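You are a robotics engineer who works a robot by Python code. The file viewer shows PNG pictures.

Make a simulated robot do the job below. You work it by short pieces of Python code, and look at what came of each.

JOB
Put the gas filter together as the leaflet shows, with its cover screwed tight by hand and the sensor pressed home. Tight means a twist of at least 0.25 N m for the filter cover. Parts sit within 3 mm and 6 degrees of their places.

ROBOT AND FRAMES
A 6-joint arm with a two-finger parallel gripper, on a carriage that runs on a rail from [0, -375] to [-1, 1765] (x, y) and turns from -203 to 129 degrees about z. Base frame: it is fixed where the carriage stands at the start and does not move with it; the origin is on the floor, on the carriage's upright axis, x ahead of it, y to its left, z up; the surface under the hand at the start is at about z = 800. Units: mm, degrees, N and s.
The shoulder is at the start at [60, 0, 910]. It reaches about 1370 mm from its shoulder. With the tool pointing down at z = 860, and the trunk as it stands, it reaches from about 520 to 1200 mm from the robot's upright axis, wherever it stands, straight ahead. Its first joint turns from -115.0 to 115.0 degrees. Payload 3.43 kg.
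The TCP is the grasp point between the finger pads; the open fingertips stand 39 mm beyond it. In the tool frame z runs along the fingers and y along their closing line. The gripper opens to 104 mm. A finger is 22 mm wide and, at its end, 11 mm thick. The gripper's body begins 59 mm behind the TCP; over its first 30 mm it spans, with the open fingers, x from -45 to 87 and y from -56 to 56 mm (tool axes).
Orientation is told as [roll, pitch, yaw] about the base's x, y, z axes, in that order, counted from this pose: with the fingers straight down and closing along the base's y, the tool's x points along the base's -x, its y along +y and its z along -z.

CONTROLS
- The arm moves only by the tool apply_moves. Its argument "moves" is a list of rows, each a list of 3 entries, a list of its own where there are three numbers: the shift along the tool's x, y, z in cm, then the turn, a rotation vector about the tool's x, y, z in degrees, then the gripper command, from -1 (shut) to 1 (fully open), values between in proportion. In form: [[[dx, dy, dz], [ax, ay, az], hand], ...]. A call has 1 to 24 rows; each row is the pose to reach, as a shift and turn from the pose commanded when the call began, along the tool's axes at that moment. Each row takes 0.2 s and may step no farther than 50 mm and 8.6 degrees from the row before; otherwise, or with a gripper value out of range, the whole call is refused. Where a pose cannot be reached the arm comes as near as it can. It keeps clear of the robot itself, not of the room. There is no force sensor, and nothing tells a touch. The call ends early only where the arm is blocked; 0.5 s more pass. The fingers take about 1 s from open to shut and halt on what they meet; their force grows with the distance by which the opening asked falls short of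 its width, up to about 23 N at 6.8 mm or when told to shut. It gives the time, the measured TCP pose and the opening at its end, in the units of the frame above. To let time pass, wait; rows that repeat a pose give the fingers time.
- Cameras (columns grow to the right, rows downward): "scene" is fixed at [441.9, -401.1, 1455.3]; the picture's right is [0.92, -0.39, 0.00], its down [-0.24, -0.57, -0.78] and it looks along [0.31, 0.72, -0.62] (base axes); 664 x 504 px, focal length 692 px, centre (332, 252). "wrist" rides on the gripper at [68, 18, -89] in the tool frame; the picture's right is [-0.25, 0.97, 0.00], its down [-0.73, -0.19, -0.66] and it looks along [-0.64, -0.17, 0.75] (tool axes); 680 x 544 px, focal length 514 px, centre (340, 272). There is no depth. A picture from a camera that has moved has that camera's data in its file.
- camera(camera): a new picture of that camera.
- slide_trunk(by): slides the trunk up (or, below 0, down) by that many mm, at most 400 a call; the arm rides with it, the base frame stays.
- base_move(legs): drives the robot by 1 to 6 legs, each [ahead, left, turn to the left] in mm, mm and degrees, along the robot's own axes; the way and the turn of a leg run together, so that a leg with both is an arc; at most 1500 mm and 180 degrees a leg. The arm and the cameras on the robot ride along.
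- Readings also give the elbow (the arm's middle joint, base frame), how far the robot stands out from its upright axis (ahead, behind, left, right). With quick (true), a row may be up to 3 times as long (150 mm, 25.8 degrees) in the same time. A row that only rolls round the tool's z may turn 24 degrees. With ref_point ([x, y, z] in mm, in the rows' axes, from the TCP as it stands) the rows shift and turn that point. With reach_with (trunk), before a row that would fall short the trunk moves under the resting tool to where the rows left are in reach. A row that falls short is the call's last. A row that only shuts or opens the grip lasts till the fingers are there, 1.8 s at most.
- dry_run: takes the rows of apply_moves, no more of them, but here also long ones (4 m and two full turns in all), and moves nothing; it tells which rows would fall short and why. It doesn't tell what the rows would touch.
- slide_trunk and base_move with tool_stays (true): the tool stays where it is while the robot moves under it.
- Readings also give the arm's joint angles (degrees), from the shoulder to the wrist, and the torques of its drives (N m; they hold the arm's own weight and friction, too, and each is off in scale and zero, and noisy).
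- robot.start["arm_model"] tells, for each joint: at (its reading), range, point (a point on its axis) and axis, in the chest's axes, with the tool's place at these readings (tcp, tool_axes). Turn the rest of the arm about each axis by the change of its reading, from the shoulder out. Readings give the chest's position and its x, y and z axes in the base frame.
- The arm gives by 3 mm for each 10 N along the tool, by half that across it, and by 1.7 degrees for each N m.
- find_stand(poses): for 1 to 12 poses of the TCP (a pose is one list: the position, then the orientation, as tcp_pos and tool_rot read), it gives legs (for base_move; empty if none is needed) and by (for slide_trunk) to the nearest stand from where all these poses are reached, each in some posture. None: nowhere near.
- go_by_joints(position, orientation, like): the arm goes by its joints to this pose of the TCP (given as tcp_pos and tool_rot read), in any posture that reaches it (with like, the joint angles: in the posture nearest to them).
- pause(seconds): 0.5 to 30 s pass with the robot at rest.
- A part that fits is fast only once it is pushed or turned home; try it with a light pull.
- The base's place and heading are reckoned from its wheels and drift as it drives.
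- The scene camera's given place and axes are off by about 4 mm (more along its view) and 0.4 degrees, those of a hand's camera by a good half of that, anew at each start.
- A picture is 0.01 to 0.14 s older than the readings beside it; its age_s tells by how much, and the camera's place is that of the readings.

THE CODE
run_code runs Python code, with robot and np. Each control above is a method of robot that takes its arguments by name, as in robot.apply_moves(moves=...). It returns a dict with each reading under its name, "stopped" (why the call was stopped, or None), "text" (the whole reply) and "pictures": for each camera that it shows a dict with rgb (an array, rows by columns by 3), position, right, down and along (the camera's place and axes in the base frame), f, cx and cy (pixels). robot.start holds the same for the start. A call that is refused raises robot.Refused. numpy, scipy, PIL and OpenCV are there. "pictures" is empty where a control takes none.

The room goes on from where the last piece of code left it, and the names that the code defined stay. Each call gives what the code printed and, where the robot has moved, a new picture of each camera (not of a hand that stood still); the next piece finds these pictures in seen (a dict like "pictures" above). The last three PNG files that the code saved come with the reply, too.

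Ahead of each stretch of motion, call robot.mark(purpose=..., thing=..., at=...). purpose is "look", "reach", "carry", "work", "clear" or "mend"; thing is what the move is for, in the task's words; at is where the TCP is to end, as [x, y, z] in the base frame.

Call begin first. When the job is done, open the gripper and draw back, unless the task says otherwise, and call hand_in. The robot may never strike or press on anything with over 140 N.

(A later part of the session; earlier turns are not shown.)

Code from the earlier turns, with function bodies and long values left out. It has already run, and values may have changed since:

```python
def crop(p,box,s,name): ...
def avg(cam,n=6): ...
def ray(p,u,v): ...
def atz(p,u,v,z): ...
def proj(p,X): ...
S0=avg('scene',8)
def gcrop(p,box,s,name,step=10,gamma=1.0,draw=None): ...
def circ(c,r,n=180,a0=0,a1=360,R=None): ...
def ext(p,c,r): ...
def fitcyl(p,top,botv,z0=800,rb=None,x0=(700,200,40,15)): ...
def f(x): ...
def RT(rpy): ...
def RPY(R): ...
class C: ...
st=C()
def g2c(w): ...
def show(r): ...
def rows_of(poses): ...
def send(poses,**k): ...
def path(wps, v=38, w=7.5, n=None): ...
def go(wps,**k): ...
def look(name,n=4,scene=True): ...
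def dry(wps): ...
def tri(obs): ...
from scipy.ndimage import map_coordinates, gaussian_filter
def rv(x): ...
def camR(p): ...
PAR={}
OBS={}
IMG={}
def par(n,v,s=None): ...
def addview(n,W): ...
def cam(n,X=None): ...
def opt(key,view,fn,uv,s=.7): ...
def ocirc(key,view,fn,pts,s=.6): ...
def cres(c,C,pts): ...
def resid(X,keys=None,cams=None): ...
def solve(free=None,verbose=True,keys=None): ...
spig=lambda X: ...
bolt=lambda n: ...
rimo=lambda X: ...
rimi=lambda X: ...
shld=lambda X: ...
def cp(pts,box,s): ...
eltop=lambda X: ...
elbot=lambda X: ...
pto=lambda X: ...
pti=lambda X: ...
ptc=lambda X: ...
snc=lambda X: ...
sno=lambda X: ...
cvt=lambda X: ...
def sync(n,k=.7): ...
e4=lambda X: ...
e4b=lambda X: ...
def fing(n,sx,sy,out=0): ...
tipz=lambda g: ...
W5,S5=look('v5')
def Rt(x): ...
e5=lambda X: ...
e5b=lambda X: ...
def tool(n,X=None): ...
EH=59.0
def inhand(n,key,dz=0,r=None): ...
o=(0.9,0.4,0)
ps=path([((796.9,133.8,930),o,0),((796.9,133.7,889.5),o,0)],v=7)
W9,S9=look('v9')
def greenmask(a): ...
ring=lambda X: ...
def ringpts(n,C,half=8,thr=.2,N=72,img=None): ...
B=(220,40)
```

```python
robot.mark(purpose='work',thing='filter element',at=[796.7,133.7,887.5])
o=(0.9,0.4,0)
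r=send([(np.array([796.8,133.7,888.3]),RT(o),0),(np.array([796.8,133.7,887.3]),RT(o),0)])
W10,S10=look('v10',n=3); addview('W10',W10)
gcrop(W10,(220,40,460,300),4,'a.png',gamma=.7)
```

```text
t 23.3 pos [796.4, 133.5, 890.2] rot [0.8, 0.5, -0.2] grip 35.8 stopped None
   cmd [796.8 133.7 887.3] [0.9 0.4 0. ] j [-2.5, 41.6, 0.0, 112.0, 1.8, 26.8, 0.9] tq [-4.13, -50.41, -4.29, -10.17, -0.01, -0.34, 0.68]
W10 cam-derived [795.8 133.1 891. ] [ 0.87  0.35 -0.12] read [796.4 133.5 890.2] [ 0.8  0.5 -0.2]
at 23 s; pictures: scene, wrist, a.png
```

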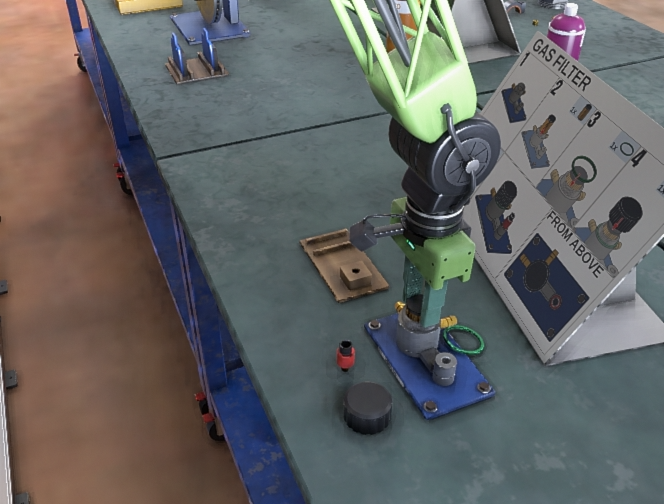

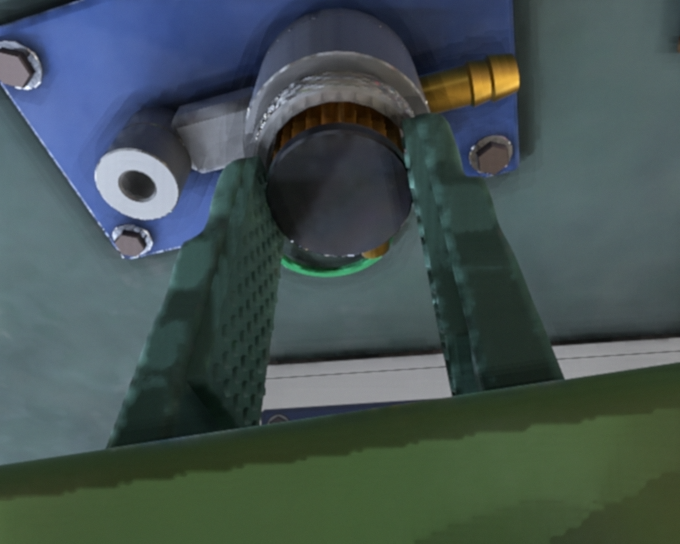

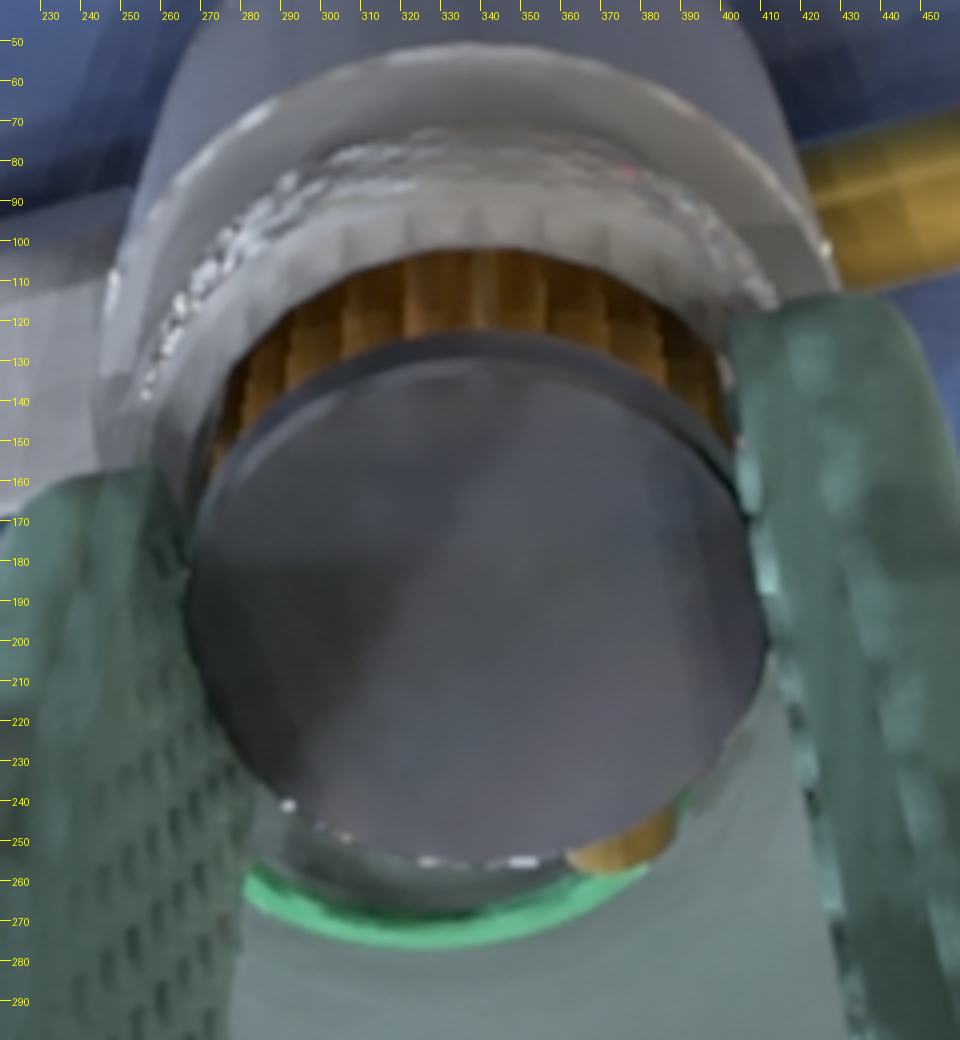

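```python
robot.mark(purpose='clear',thing='filter element',at=[796.6,133.7,915])
o=(0.9,0.4,0)
r=send([(np.array([796.6,133.6,890.3]),RT(o),0),(np.array([796.6,133.6,890.8]),RT(o),41),(np.array([796.6,133.6,890.8]),RT(o),43),(np.array([796.6,133.6,893]),RT(o),48)])
robot.mark(purpose='reach',thing='O-ring',at=[857.5,115.4,878])
o=(0,0,0)
r=go([((798,133,915),o,58),((835,122,921),o,62),((856,116,902),o,64),((857.5,115.4,878),o,64)],v=22)
W11,S11=look('v11'); addview('W11',W11)
gcrop(W11,(200,20,500,320),4,'a.png',gamma=.7)
gcrop(S11,(390,260,510,380),8,'b.png',gamma=.8)
```

```text
t 24.7 pos [796.5, 133.2, 893.7] rot [0.8, 0.6, -0.2] grip 48.5 stopped None
   cmd [796.6 133.6 893. ] [0.9 0.4 0. ] j [-2.5, 41.4, 0.0, 111.9, 1.8, 27.3, 0.9] tq [-4.76, -56.73, -3.99, -12.43, -0.08, -0.1, 0.68]
t 26.9 pos [855.9, 113.8, 877.1] rot [-0.4, 0.1, -0.1] grip 63.2 stopped None
   cmd [857.5 115.4 878. ] [0. 0. 0.] j [-1.2, 45.2, 0.0, 104.1, -0.5, 30.8, 1.8] tq [-4.11, -61.43, -4.39, -13.13, -0.1, -0.2, 0.75]
W11 cam-derived [856.2 114.4 877.9] [-0.31 -0.16 -0.16] read [855.9 113.8 877.1] [-0.4  0.1 -0.1]
at 27 s; pictures: scene, wrist, a.png, b.png
```

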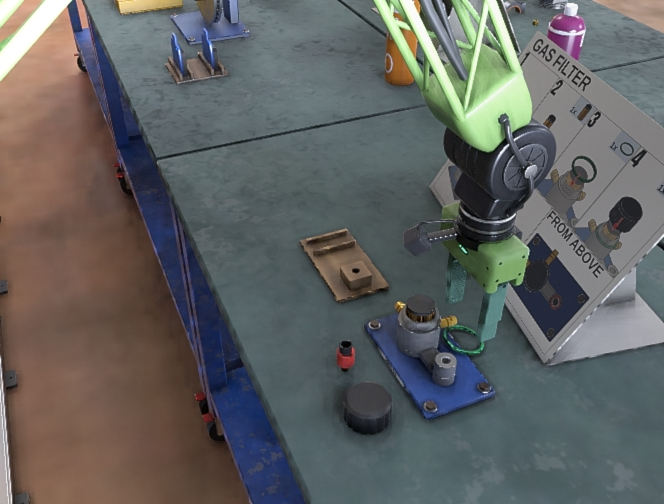

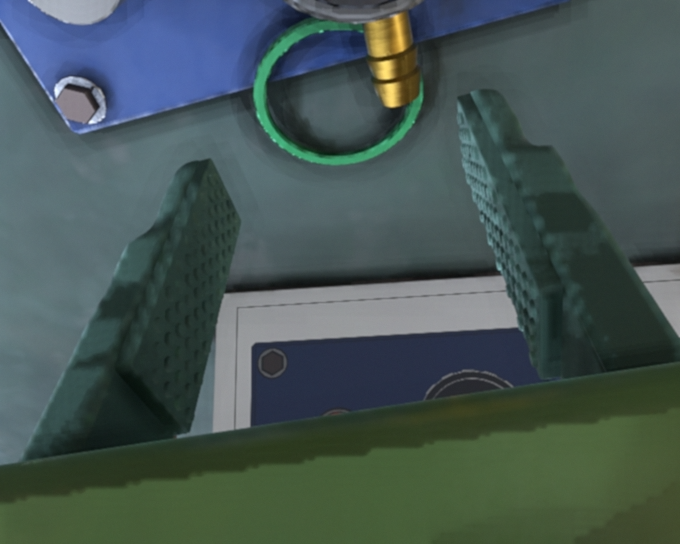

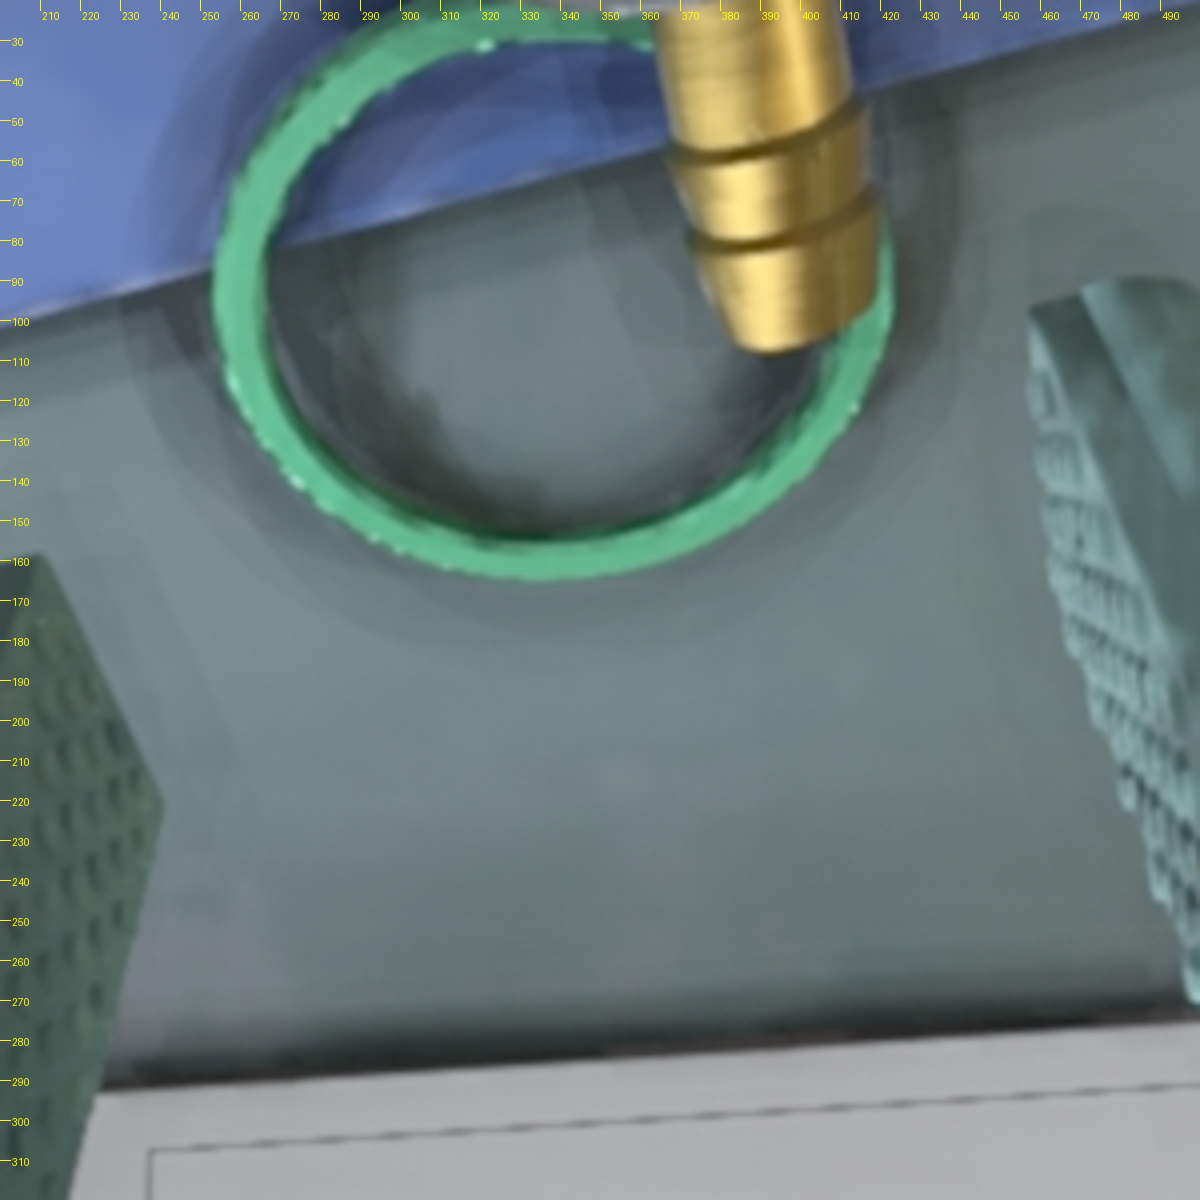

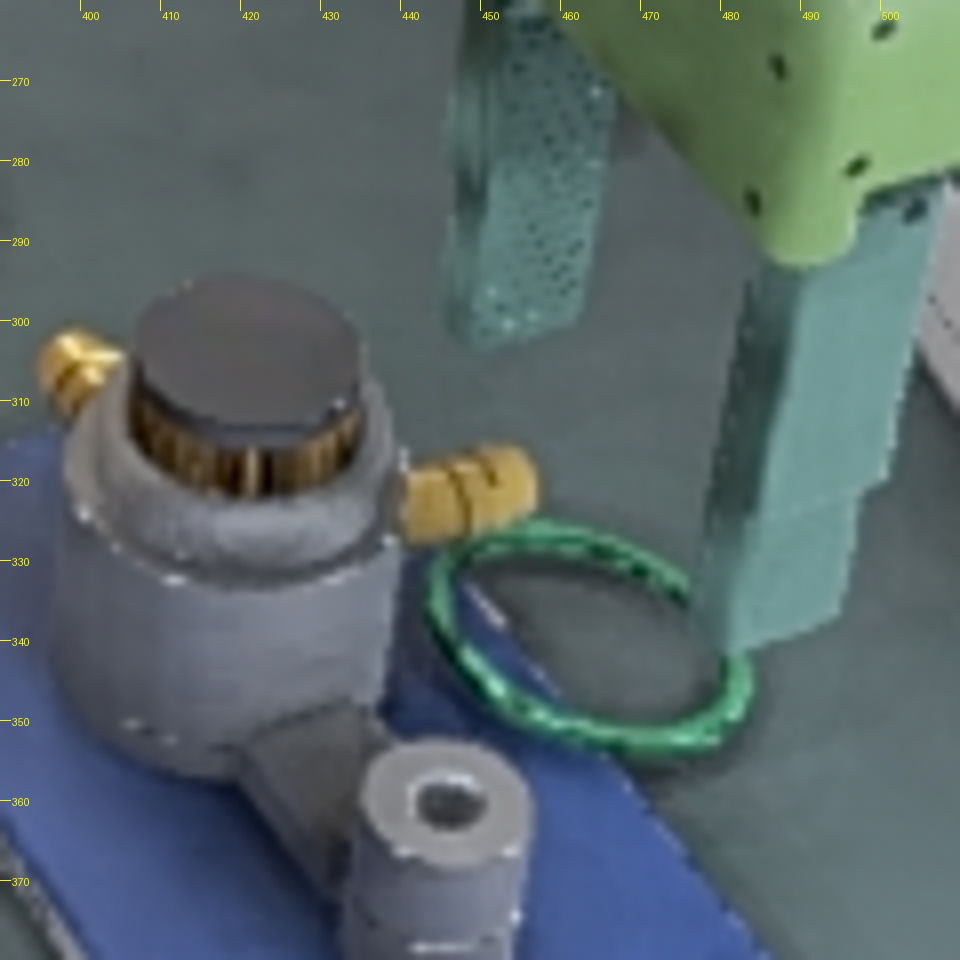

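```python
par('tz11',33,5)
opt('f11L','W11',fing('W11',1,-1),(210,158),1);opt('f11R','W11',fing('W11',1,1),(457.3,97.3),1);opt('f11L2','W11',fing('W11',-1,-1),(241,221),1.2)
opt('s11a','S',fing('W11',1,1),(450.2,303.8),.8);opt('s11b','S',fing('W11',-1,1),(462,300.3),.8)
opt('b411','W11',bolt('b4'),(77,105.5),1)
p,w=ringpts('W11',ring(PAR),16); ocirc('rgW11','W11',ring,p,.5); print(len(p),np.median(w),np.percentile(w,[20,80]))
solve()
print('plate edge',atz(cam('W11'),230,93.5,807.3),atz(cam('W11'),330,66.5,807.3))
for uv in [(420,70),(371,80),(419.5,92),(383,104)]: print('barb',atz(cam('W11'),*uv,827).round(1))
print('ring outer',atz(cam('W11'),253,93,807),atz(cam('W11'),423.7,92,807))
print('leaflet',atz(cam('W11'),260,290,800),atz(cam('W11'),480,274,800)); print(tool('W11')[0],RPY(tool('W11')[1]))
```

```text
60 4.386001633758111 [4.13296308 4.84147103]
sc [ 1.61  0.09 -1.33 -0.02 -0.25 -0.19] +- [2.4 2.4 2.5 0.2 0.2 0.1]
wc [-1.01  0.03 -0.36  0.16 -0.31  0.13] +- [0.4 0.3 1.  0.1 0.1 0.1]
dg [0.76] +- [0.2]
fw [10.57] +- [0.1]
v_W0 [ 0.1  -0.11 -0.04 -0.   -0.   -0.  ] +- [0.5 0.5 0.5 0.1 0.1 0.1]
v_W1 [-0. -0.  0. -0.  0. -0.] +- [0.5 0.5 0.5 0.1 0.1 0.1]
v_W2 [ 0.3  -0.29  0.17 -0.06 -0.01  0.08] +- [0.4 0.4 0.4 0.1 0.1 0.1]
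v_W3 [-0.05  0.79  0.23  0.03 -0.02  0.  ] +- [0.3 0.4 0.3 0.1 0.1 0.1]
H [796.26 133.62] +- [0.4 0.3]
rim [860.34  23.    19.12] +- [1.  0.1 0.1]
sh [848.13  26.8 ] +- [1.1 0.1]
spz [850.52] +- [1.]
b1 [759.28 182.71] +- [0.5 0.4]
b2 [759.49  34.97] +- [0.5 0.6]
b3 [832.95 182.66] +- [0.5 0.4]
bz [811.06] +- [1.1]
E [717.51 250.72 858.52  17.65] +- [0.5 0.4 1.  0.1]
zt [799.4] +- [1.2]
port [796.46  67.72 838.42  12.9    5.5 ] +- [0.4 0.4 1.1 0.1 0.1]
Sn [694.47 133.71 844.72   8.11] +- [0.5 0.6 1.1 0.1]
Cv [689.04  58.78 829.56  24.1 ] +- [0.6 0.6 1.2 0.2]
v_W4 [-0.38 -0.35  0.12 -0.    0.01 -0.04] +- [0.3 0.4 0.3 0.1 0.1 0.1]
E4 [717.21 251.09 858.49] +- [0.5 0.5 1.1]
tz0 [39.01] +- [0.3]
tz2 [35.34] +- [1.1]
tz3 [33.11] +- [1.1]
tz4 [28.38] +- [1.1]
wh [775.63 278.71 822.61] +- [0.8 0.5 1.3]
v_W5 [ 0.05  0.09  0.06  0.   -0.04  0.03] +- [0.3 0.4 0.3 0.1 0.1 0.1]
b4 [833.59  34.82] +- [0.5 0.5]
fl [815.86] +- [1.3]
E5 [ 7.0835e+02  2.5219e+02  8.6080e+02 -1.7000e-01 -1.0570e+01] +- [0.5 0.4 1.  0.5 0.4]
v_W5c [-0.6  -0.14 -0.03  0.01  0.04 -0.05] +- [0.4 0.4 0.4 0.1 0.1 0.1]
v_W6 [ 0.24 -0.39 -0.28 -0.01 -0.02 -0.02] +- [0.4 0.4 0.4 0.1 0.1 0.1]
bd [ 0.1  -0.08  0.01] +- [0.4 0.7 0. ]
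v_W7 [ 0. -0.  0. -0.  0. -0.] +- [0.5 0.5 0.5 0.1 0.1 0.1]
Eh [ 0.62  0.45 15.53  1.02 -0.34] +- [0.3 0.2 1.  0.2 0.2]
v_W8 [-0.24  0.21  0.01  0.06  0.02 -0.02] +- [0.3 0.3 0.4 0.1 0.1 0.1]
v_W9 [ 0.04 -0.14 -0.37 -0.04  0.05 -0.03] +- [0.3 0.3 0.4 0.1 0.1 0.1]
Rg [ 8.5449e+02  1.1474e+02  8.0676e+02 -2.1000e-01  1.3200e+01  2.5130e+01] +- [0.5 0.4 1.1 0.3 0.4 0.1]
v_W10 [ 0.  0.  0. -0.  0.  0.] +- [0.5 0.5 0.5 0.1 0.1 0.1]
v_W11 [ 0.46  0.49  0.14  0.01 -0.06 -0.  ] +- [0.4 0.4 0.4 0.1 0.1 0.1]
tz11 [33.11] +- [1.1]
{'f3L': 0.6, 'f3R': 0.2, 'f3L2': 0.5, 'f2L': 0.1, 'f2R': 0.8, 'f2L2': 0.6, 's3far': 0.9, 's3a': 0.9, 's3b': 0.6, 's2a': 1.0, 's2b': 0.6, 's0a': 0.6, 's0b': 0.3, 'spS': 0.1, 'sp2': 0.1, 'sp3': 0.2, 'b1S': 0.1, 'b12': 0.4, 'b13': 0.3, 'b2S': 0.2, 'b22': 0.2, 'b32': 0.7, 'b33': 0.3, 'ri3': 0.6, 'ro3': 0.8, 'ri2': 0.5, 'ro2': 0.4, 'riS': 0.3, 'roS': 0.3, 'sh3': 0.7, 'sh2': 0.3, 'shS': 0.1, 'et3': 0.3, 'eb3': 0.4, 'etS': 0.2, 'ebS': 0.4, 'pc3': 0.1, 'pcS': 0.2, 'po3': 0.8, 'poS': 0.2, 'pi3': 0.4, 'snS': 0.1, 'sn2': 1.5, 'sn3': 0.3, 'cv3': 0.5, 'cvS': 0.2, 'et4': 0.3, 'e4z': 0.1, 'f4L': 1.4, 'f4R': 2.2, 'b14': 0.4, 's4a': 0.9, 's4b': 0.4, 'b34': 0.2, 'sn4': 0.5, 'sn4c': 0.2, 'wh4': 0.1, 'whS': 0.1, 'ri5': 0.8, 'ro5': 0.6, 'sh5': 0.6, 'sp5': 0.1, 'pc5': 0.0, 'po5': 0.4, 'pi5': 0.3, 'b45': 0.5, 'b4S': 0.2, 'b25': 0.3, 'b35': 0.6, 'fl5': 0.4, 'e5t': 0.4, 'e5b': 0.2, 'e5z': 0.1, 'e5t6': 0.6, 'e5b6': 0.6, 'wh6': 0.3, 'pc6': 0.2, 'b36': 0.8, 'sp5c': 0.0, 'pc5c': 0.3, 'b15c': 0.9, 'b25c': 0.8, 'b45c': 0.4, 'ri5c': 0.2, 'ro5c': 0.2, 'eh7': 0.3, 'ehb7': 0.7, 'eh8': 0.2, 'ehb8': 0.3, 'ri8': 0.4, 'ro8': 0.4, 'sh8': 0.7, 'pc8': 0.8, 'b38': 0.4, 'b48': 0.8, 'ehbS': 0.8, 'ehtS': 0.5, 'ri9': 0.2, 'sh9': 0.8, 'pc9': 0.8, 'rgS': 0.3, 'rgW2': 0.2, 'rgW3': 0.5, 'rgW5': 0.5, 'rgW5c':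 0.5, 'rgW9': 0.8, 'f11L': 0.8, 'f11R': 0.9, 'f11L2': 0.2, 's11a': 1.4, 's11b': 0.3, 'b411': 0.2, 'rgW11': 1.4}
plate edge [843.54795724  81.74511585 807.3       ] [843.48779384 114.68692771 807.3       ]
barb [843.9 140.1 827. ]
barb [843.2 126.8 827. ]
barb [849.8 139.1 827. ]
barb [850.6 128.6 827. ]
ring outer [845.35725212  88.78214077 807.        ] [858.79321104 141.170553   807.        ]
leaflet [932.90025389  57.03596903 800.        ] [947.85075354 152.79674709 800.        ]
[856.51305838 114.59567403 877.63562359] [-0.34333147 -0.08931728 -0.13142379]
at 27 s; pictures: none, as the robot has not moved
```

```python
sync('W11',.7)
o=(0,0,0); fin=(857.3,114.7,832.4)
robot.mark(purpose='reach',thing='O-ring',at=list(fin))
ps=path([((857.3,114.7,860),o,64),(fin,o,60.5)],v=11)
ps+=[(ps[-1][0],ps[-1][1],50)]*2
r=send(ps)
W12,S12=look('v12'); addview('W12',W12)
gcrop(W12,(180,20,500,320),4,'a.png',gamma=.7)
gcrop(S12,(410,280,510,380),9,'b.png',gamma=.8)
```

```text
sync [856.8 114.8 877.7] [-0.24 -0.06 -0.09]
t 29.3 pos [856.2, 115.4, 832.6] rot [0.0, -0.1, -0.1] grip 53.2 stopped None
   cmd [857.3 114.7 832.4] [0. 0. 0.] j [-1.2, 48.3, 0.0, 104.5, 0.0, 27.3, 1.2] tq [-4.37, -62.41, -3.89, -12.69, -0.04, -0.17, 0.71]
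W12 cam-derived [858.2 115.2 833.5] [ 0.01 -0.06 -0.02] read [856.2 115.4 832.6] [ 0.  -0.1 -0.1]
at 29 s; pictures: scene, wrist, a.png, b.png
```

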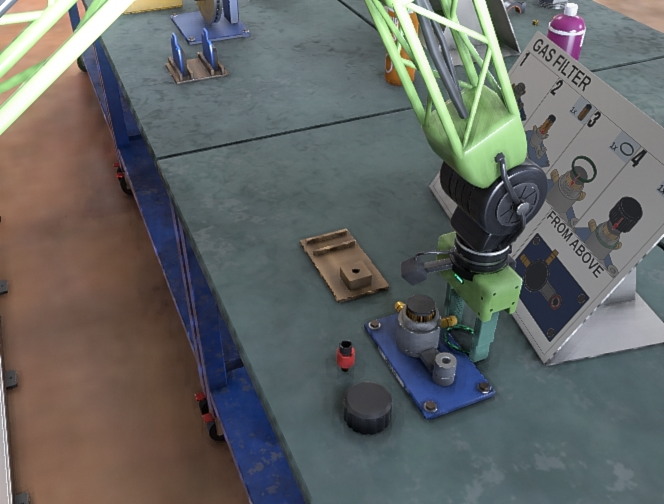

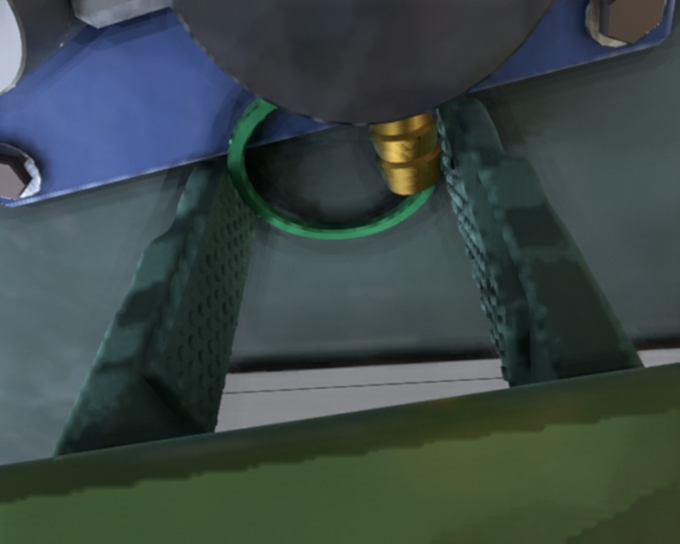

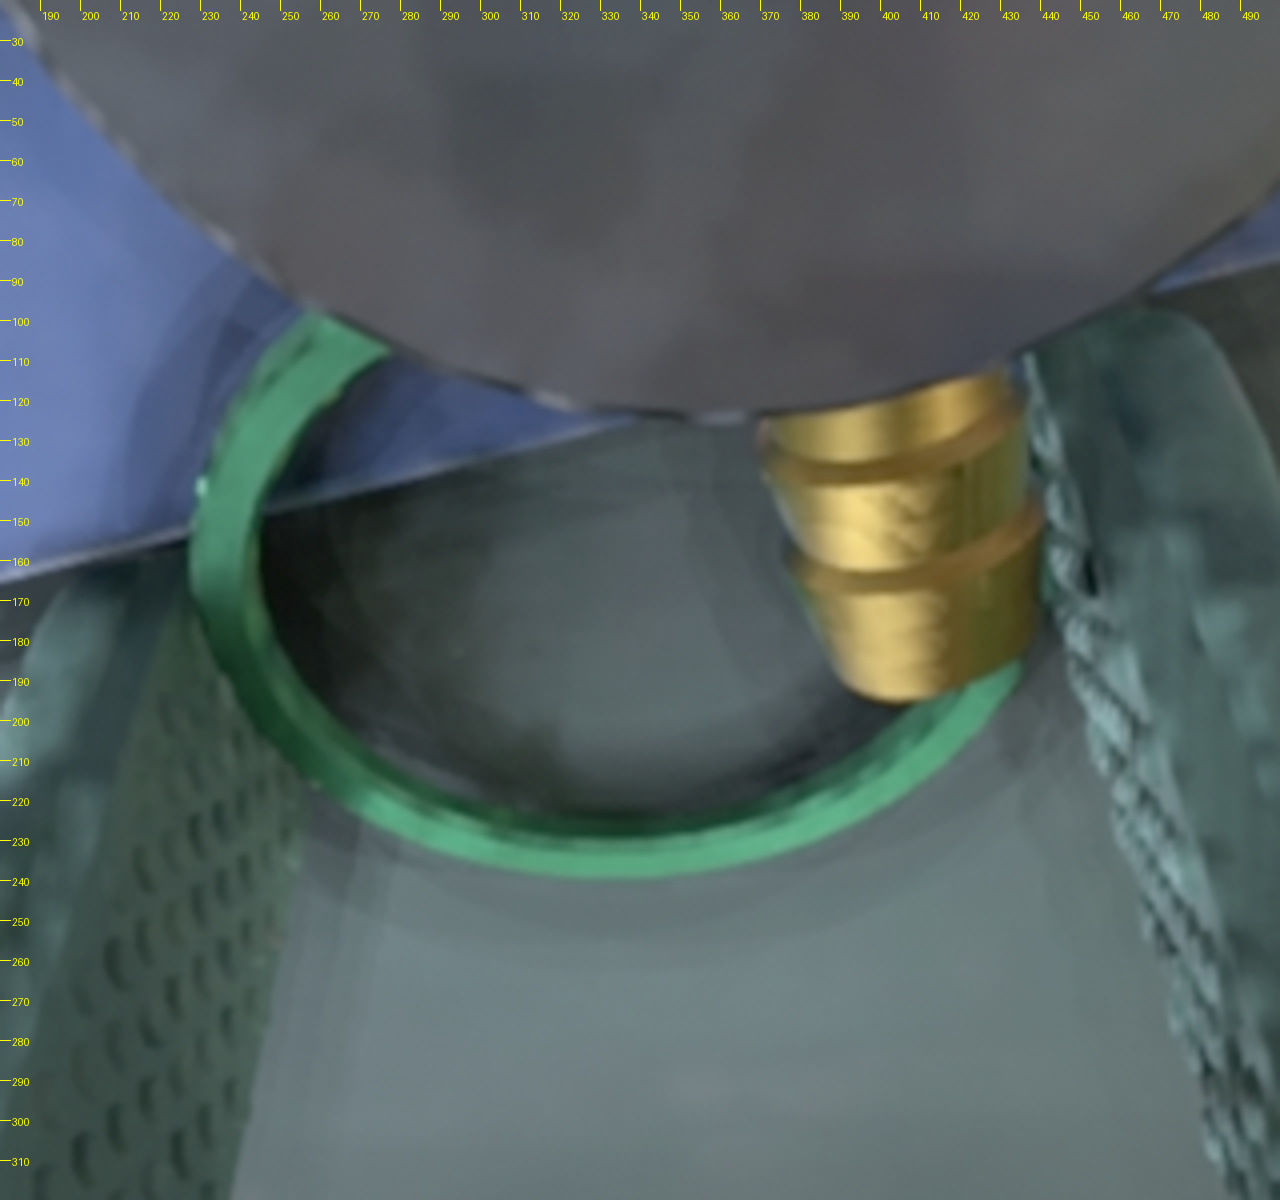

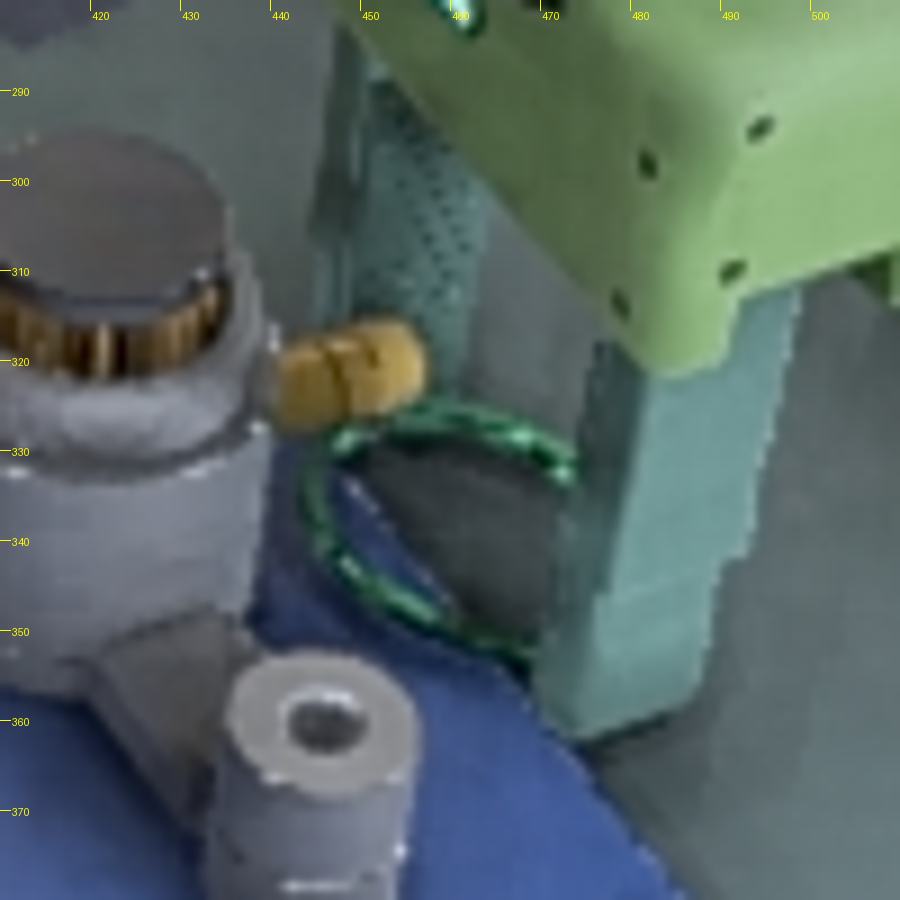

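```python
p12,R12=tool('W12'); rin=R12.T@(PAR['Rg'][:3]+np.array([0,0.4,0])-p12); print(rin)
o=(0,-13,0); tgt=np.r_[PAR['H'],884]-RT(o)@rin; print(tgt)
wps=[((860,112,835.5),(0,0,0),50),((872,101,838),(0,0,0),50),((873,100,862),(0,-1,0),50),((858,108,905),(0,-5,0),50),((815,126,918),(0,-11,0),50),(tgt,o,50)]
t1=dry([(w[0],w[1]) for w in wps]+[(tgt-np.array([0,0,35]),o)]); print(t1)
if 'every' in t1:
    robot.mark(purpose='carry',thing='O-ring',at=[float(x) for x in tgt])
    ps=path(wps,v=15)
    r=send(ps)
    W13,S13=look('v13'); addview('W13',W13)
    gcrop(W13,(180,20,500,320),4,'a.png',gamma=.7)
    gcrop(S13,(370,250,480,360),9,'b.png',gamma=.8)
```

```text
[ 2.74281512 -0.15659869 26.27497292]
[793.02469553 133.77836795 910.21854622]
every row is in reach
t 32.4 pos [794.4, 134.5, 909.7] rot [0.1, -12.7, 0.0] grip 53.2 stopped None
   cmd [793.  133.8 910.2] [  0. -13.   0.] j [-3.0, 38.2, 0.0, 118.6, -3.1, 10.5, 6.1] tq [-3.25, -54.29, -3.6, -12.66, -0.14, -0.55, 0.75]
W13 cam-derived [792.6 134.4 910.2] [  0.05 -12.85  -0.19] read [794.4 134.5 909.7] [  0.1 -12.7   0. ]
at 32 s; pictures: scene, wrist, a.png, b.png
```

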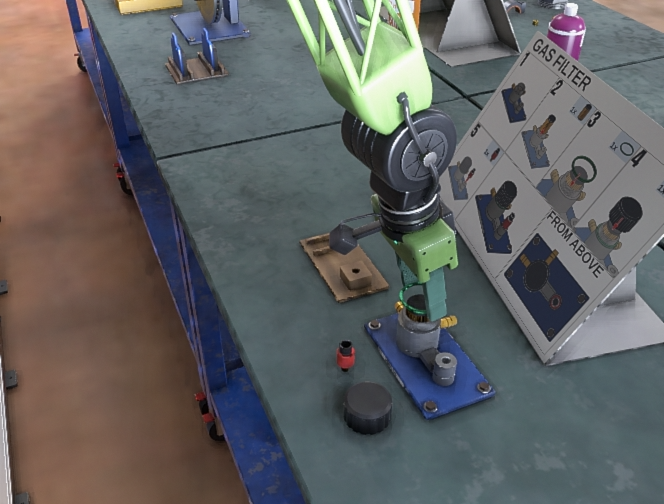

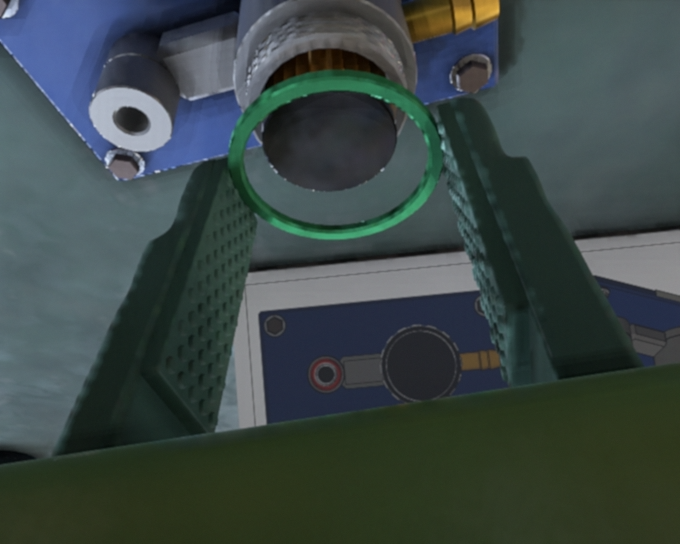

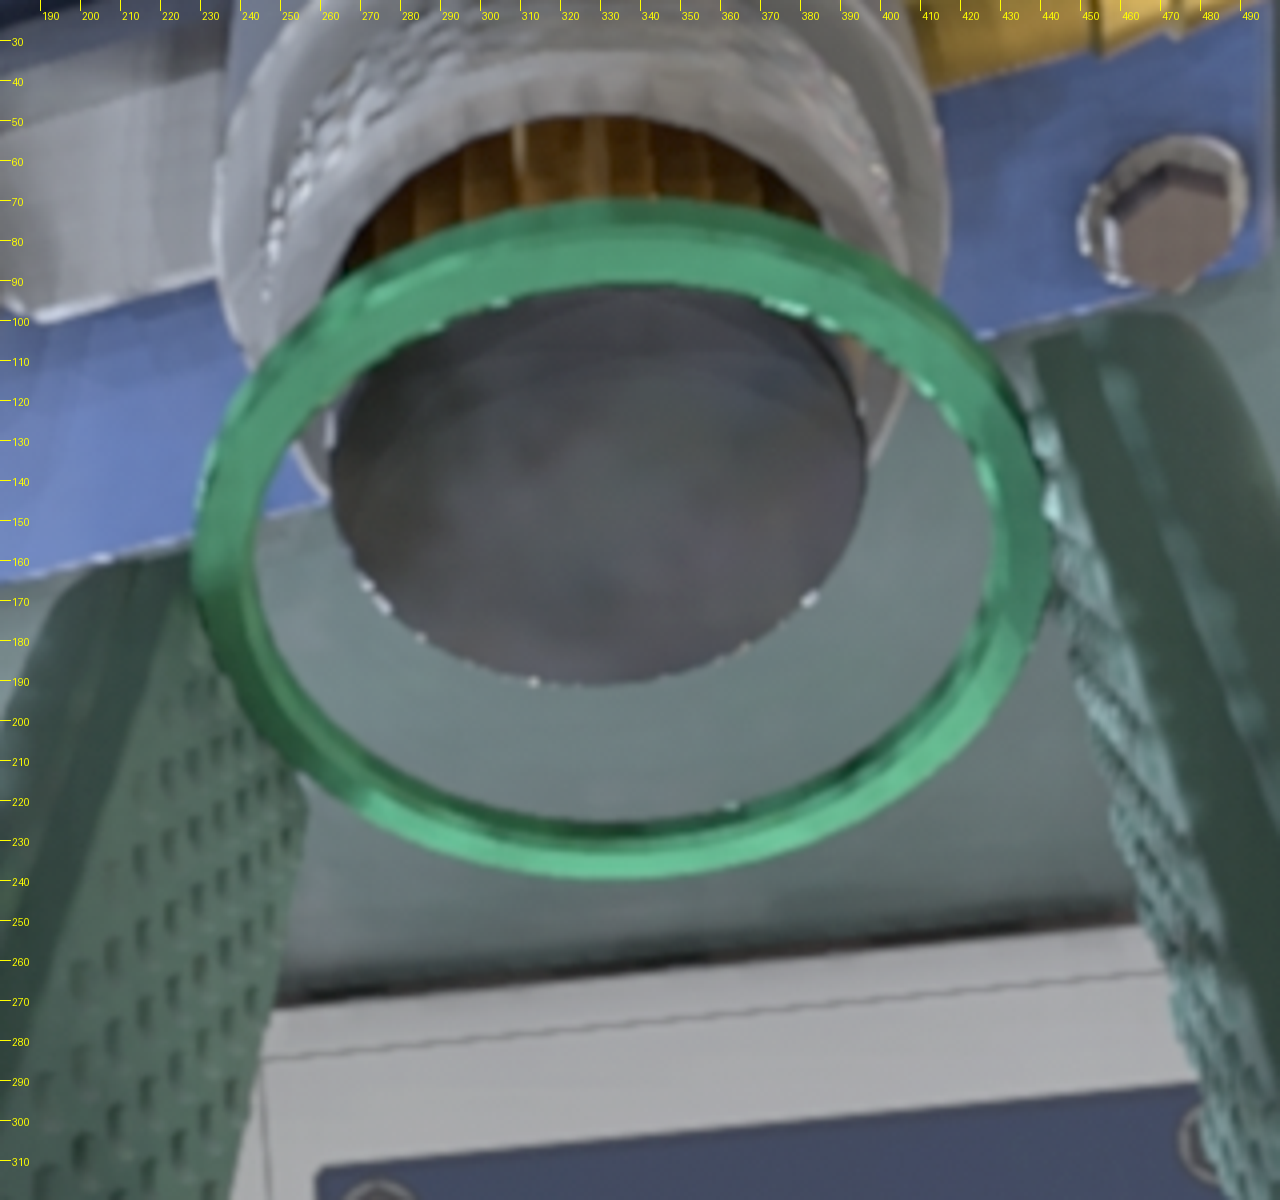

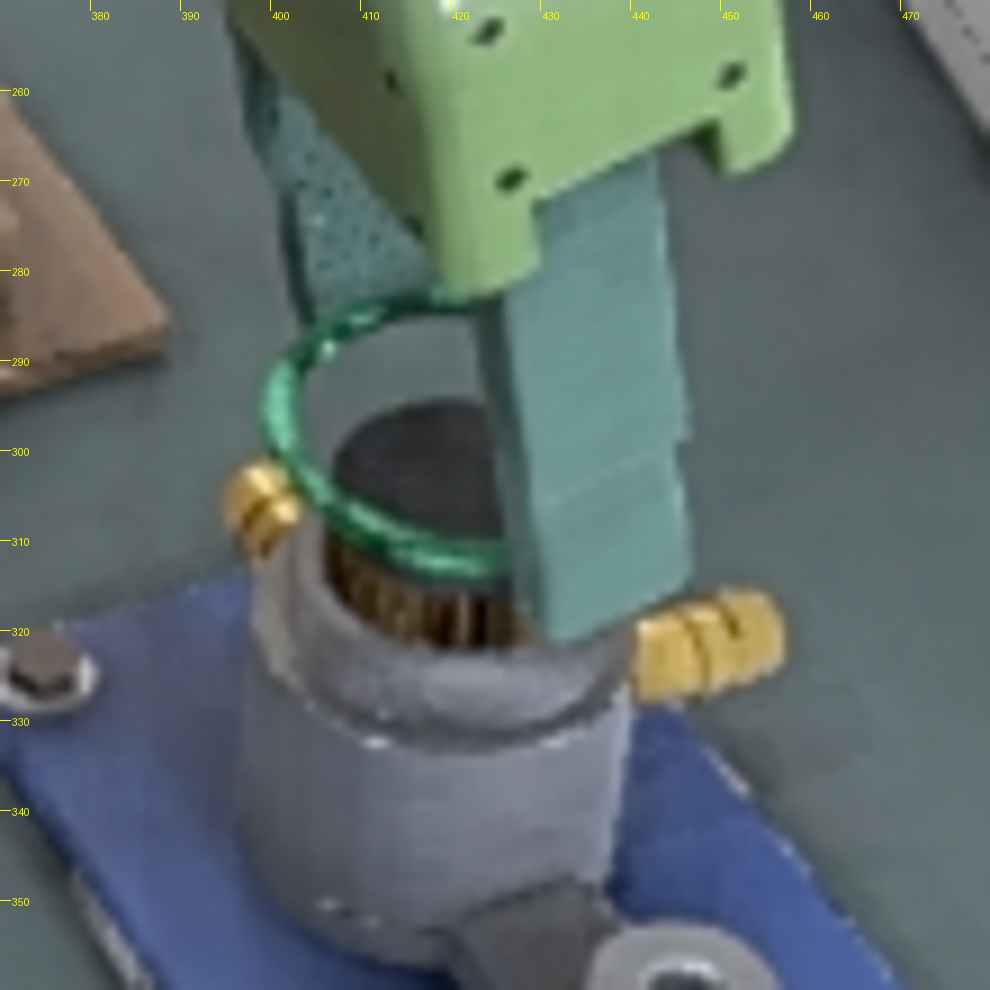

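```python
par('Rh',[2.7,0,26.3,0,-13],[4,4,4,5,5]); par('Rr',25.1,.15)
def ringh(n):
    def fn(X):
        p,R=tool(n,X); h=X['Rh']; return (p+R@h[:3],X['Rr'][0],R@Rt(h[3:5]))
    return fn
print(ringh('W13')(PAR)[2][:,2])
if abs(ringh('W13')(PAR)[2][0,2])>.2: par('Rh',[2.7,0,26.3,0,13],[4,4,4,5,5]); print(ringh('W13')(PAR)[2][:,2])
B=(180,20)
ocirc('ri13','W13',rimi,cp([(600,115),(480,135),(720,133),(400,188),(815,215),(345,265)],B,4),.7)
ocirc('sh13','W13',shld,cp([(213,230),(950,205),(237,330),(228,130),(935,120)],B,4),1)
ocirc('ro13','W13',rimo,cp([(325,490),(295,440),(872,460),(900,400),(600,52)],B,4),1)
par('Ef',[796.3,133.6,874.8]); ef=lambda X:(X['Ef'],X['E'][3])
ocirc('ef13','W13',ef,cp([(329,470),(867,460),(590,686),(533,682),(810,600),(380,603),(420,640),(745,648)],B,4))
ocirc('efS','S',ef,cp([(133,350),(363,355),(245,274),(250,428),(340,404)],(390,260),8),.5)
opt('pc13','W13',ptc,(130.5,122),1.2); opt('b313','W13',bolt('b3'),(471.5,78),1.2)
for it in range(2):
    p,w=ringpts('W13',ringh('W13')(PAR),18); ocirc('rh13','W13',ringh('W13'),p,.6); print(len(p),np.median(w))
    p,w=ringpts('S',ringh('W13')(PAR),5,img=S13['rgb'],thr=.25); ocirc('rh13S','S',ringh('W13'),p,.5); print(len(p),np.median(w))
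    solve(['Rh','Rr','v_W13','Ef'],keys=['ri13','sh13','ro13','ef13','efS','pc13','b313','rh13','rh13S'])
c=ringh('W13')(PAR); print(c[0],c[2][:,2],PAR['H'],tool('W13')[0],RPY(tool('W13')[1]))
gcrop(W13,(180,20,500,320),4,'a.png',gamma=.7,draw=[(OBS['rh13'][3],(255,0,0)),(proj(cam('W13'),circ(c[0],c[1],90,R=c[2])),(0,0,255)),(proj(cam('W13'),circ(*rimo(PAR),90)),(255,255,0)),(proj(cam('W13'),circ(*shld(PAR),90)),(255,0,255))])
```

```text
[ 4.34830389e-01  5.15318526e-04 -9.00512225e-01]
[-0.0039352   0.0012533  -0.99999147]
72 3.9917350713523745
36 5.7330476055594355
Rh [ 3.01  0.04 26.09 -1.23 12.5 ] +- [0.3 0.1 0.5 0.5 0.5]
Rr [25.07] +- [0.1]
v_W13 [-0.37  0.12  0.44  0.09 -0.02  0.01] +- [0.2 0.1 0.3 0.1 0.1 0.1]
Ef [795.35 133.62 874.97] +- [0.3 0.1 0.4]
{'ri13': 1.0, 'sh13': 0.8, 'ro13': 1.8, 'ef13': 0.2, 'efS': 0.1, 'pc13': 2.0, 'b313': 1.0, 'rh13': 0.4, 'rh13S': 0.3}
72 3.9816114359484294
36 5.574528240617402
Rh [ 3.02  0.05 26.08 -1.25 12.5 ] +- [0.3 0.1 0.5 0.5 0.5]
Rr [25.06] +- [0.1]
v_W13 [-0.37  0.12  0.45  0.09 -0.02  0.01] +- [0.2 0.1 0.3 0.1 0.1 0.1]
Ef [795.35 133.62 874.97] +- [0.3 0.1 0.4]
{'ri13': 1.0, 'sh13': 0.8, 'ro13': 1.8, 'ef13': 0.2, 'efS': 0.1, 'pc13': 2.0, 'b313': 1.0, 'rh13': 0.4, 'rh13S': 0.3}
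[795.97487034 134.68276432 884.31522002] [ 0.00498582  0.02431814 -0.99969184] [796.26276144 133.62176926] [793.14144042 134.5659     910.41689481] [  0.16169387 -12.79088834  -0.10208706]
at 32 s; pictures: a.png
```

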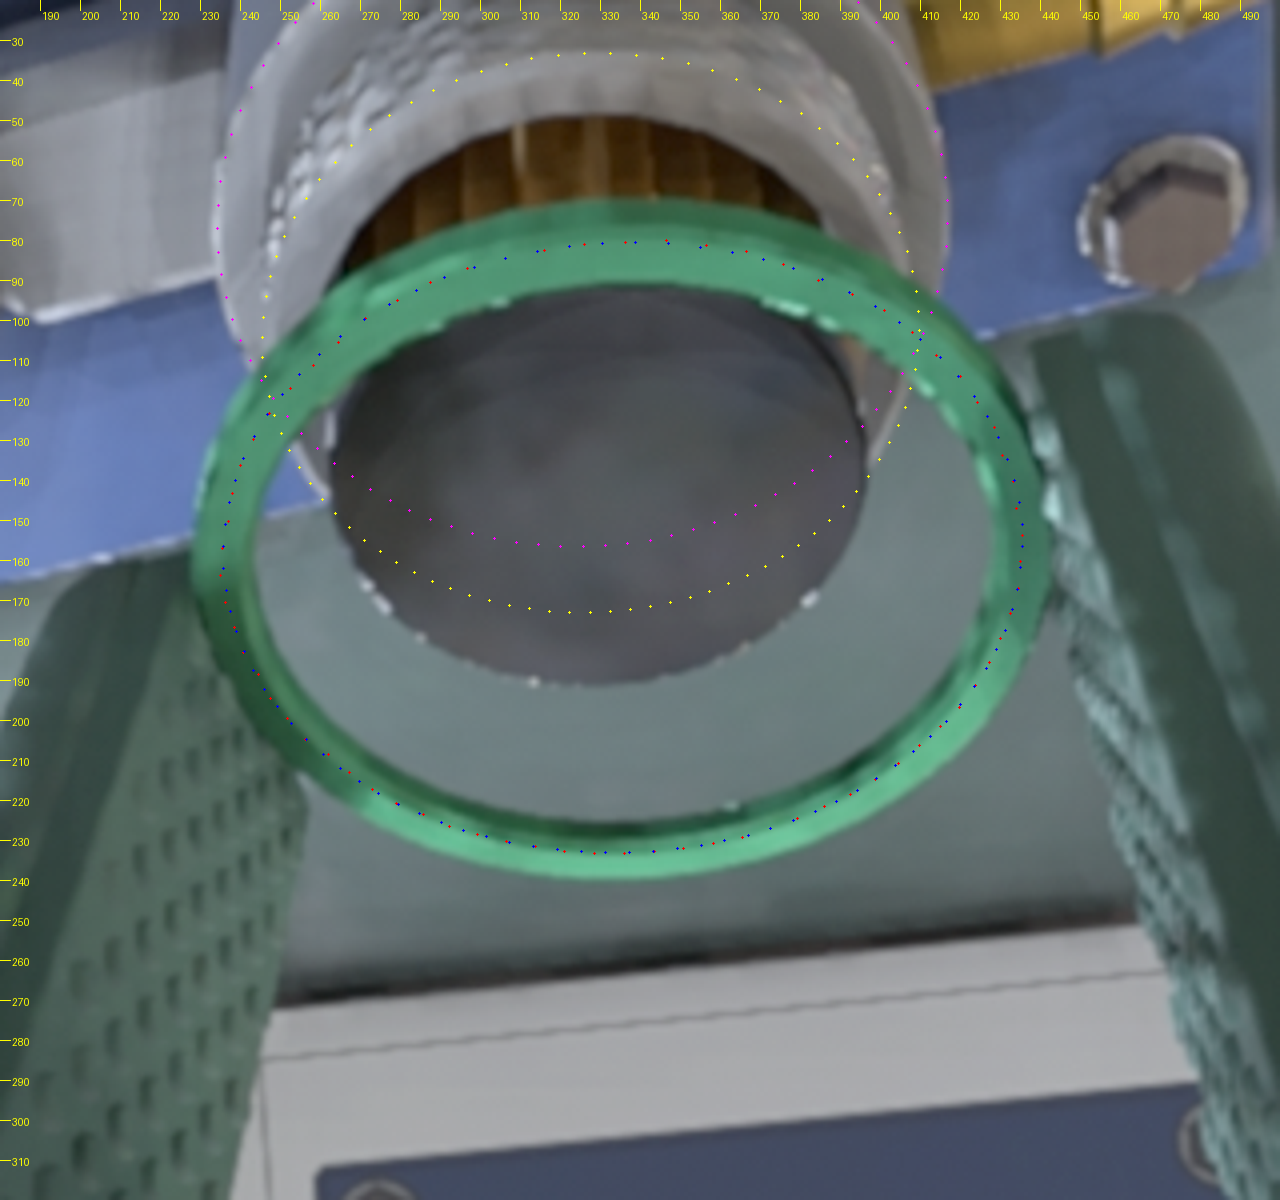

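```python
def moveheld(n,Cfn,target,dR=(0,0,0)):
    # pose command that takes the held thing from its measured place to target
    p,R=tool(n); c=Cfn(PAR)[0]; Q=rv(dR); pn=np.array(target)-Q@(c-p)
    return st.p+(pn-p),Q@st.R
pn,Rn=moveheld('W13',ringh('W13'),np.r_[PAR['H'],864.5],(-1.2,0.1,0)); print(pn,RPY(Rn))
robot.mark(purpose='carry',thing='O-ring',at=[float(x) for x in pn])
r=go([(pn,RPY(Rn),50)],v=8)
W14,S14=look('v14'); addview('W14',W14)
gcrop(W14,(180,20,500,320),4,'a.png',gamma=.7)
gcrop(S14,(370,250,480,360),9,'b.png',gamma=.8)
```

```text
[793.35814575 133.26408226 890.40495424] [ -1.23106062 -12.89710742   0.27586142]
t 34.0 pos [793.2, 133.4, 891.5] rot [-0.8, -12.9, 0.1] grip 53.2 stopped None
   cmd [793.4 133.3 890.4] [ -1.2 -12.9   0.3] j [-3.1, 39.7, 0.0, 118.9, -9.8, 8.7, 12.6] tq [-4.67, -55.64, -4.05, -11.39, -0.07, -0.48, 0.76]
W14 cam-derived [792.9 132.8 891.5] [ -0.84 -12.91   0.05] read [793.2 133.4 891.5] [ -0.8 -12.9   0.1]
at 34 s; pictures: scene, wrist, a.png, b.png
```

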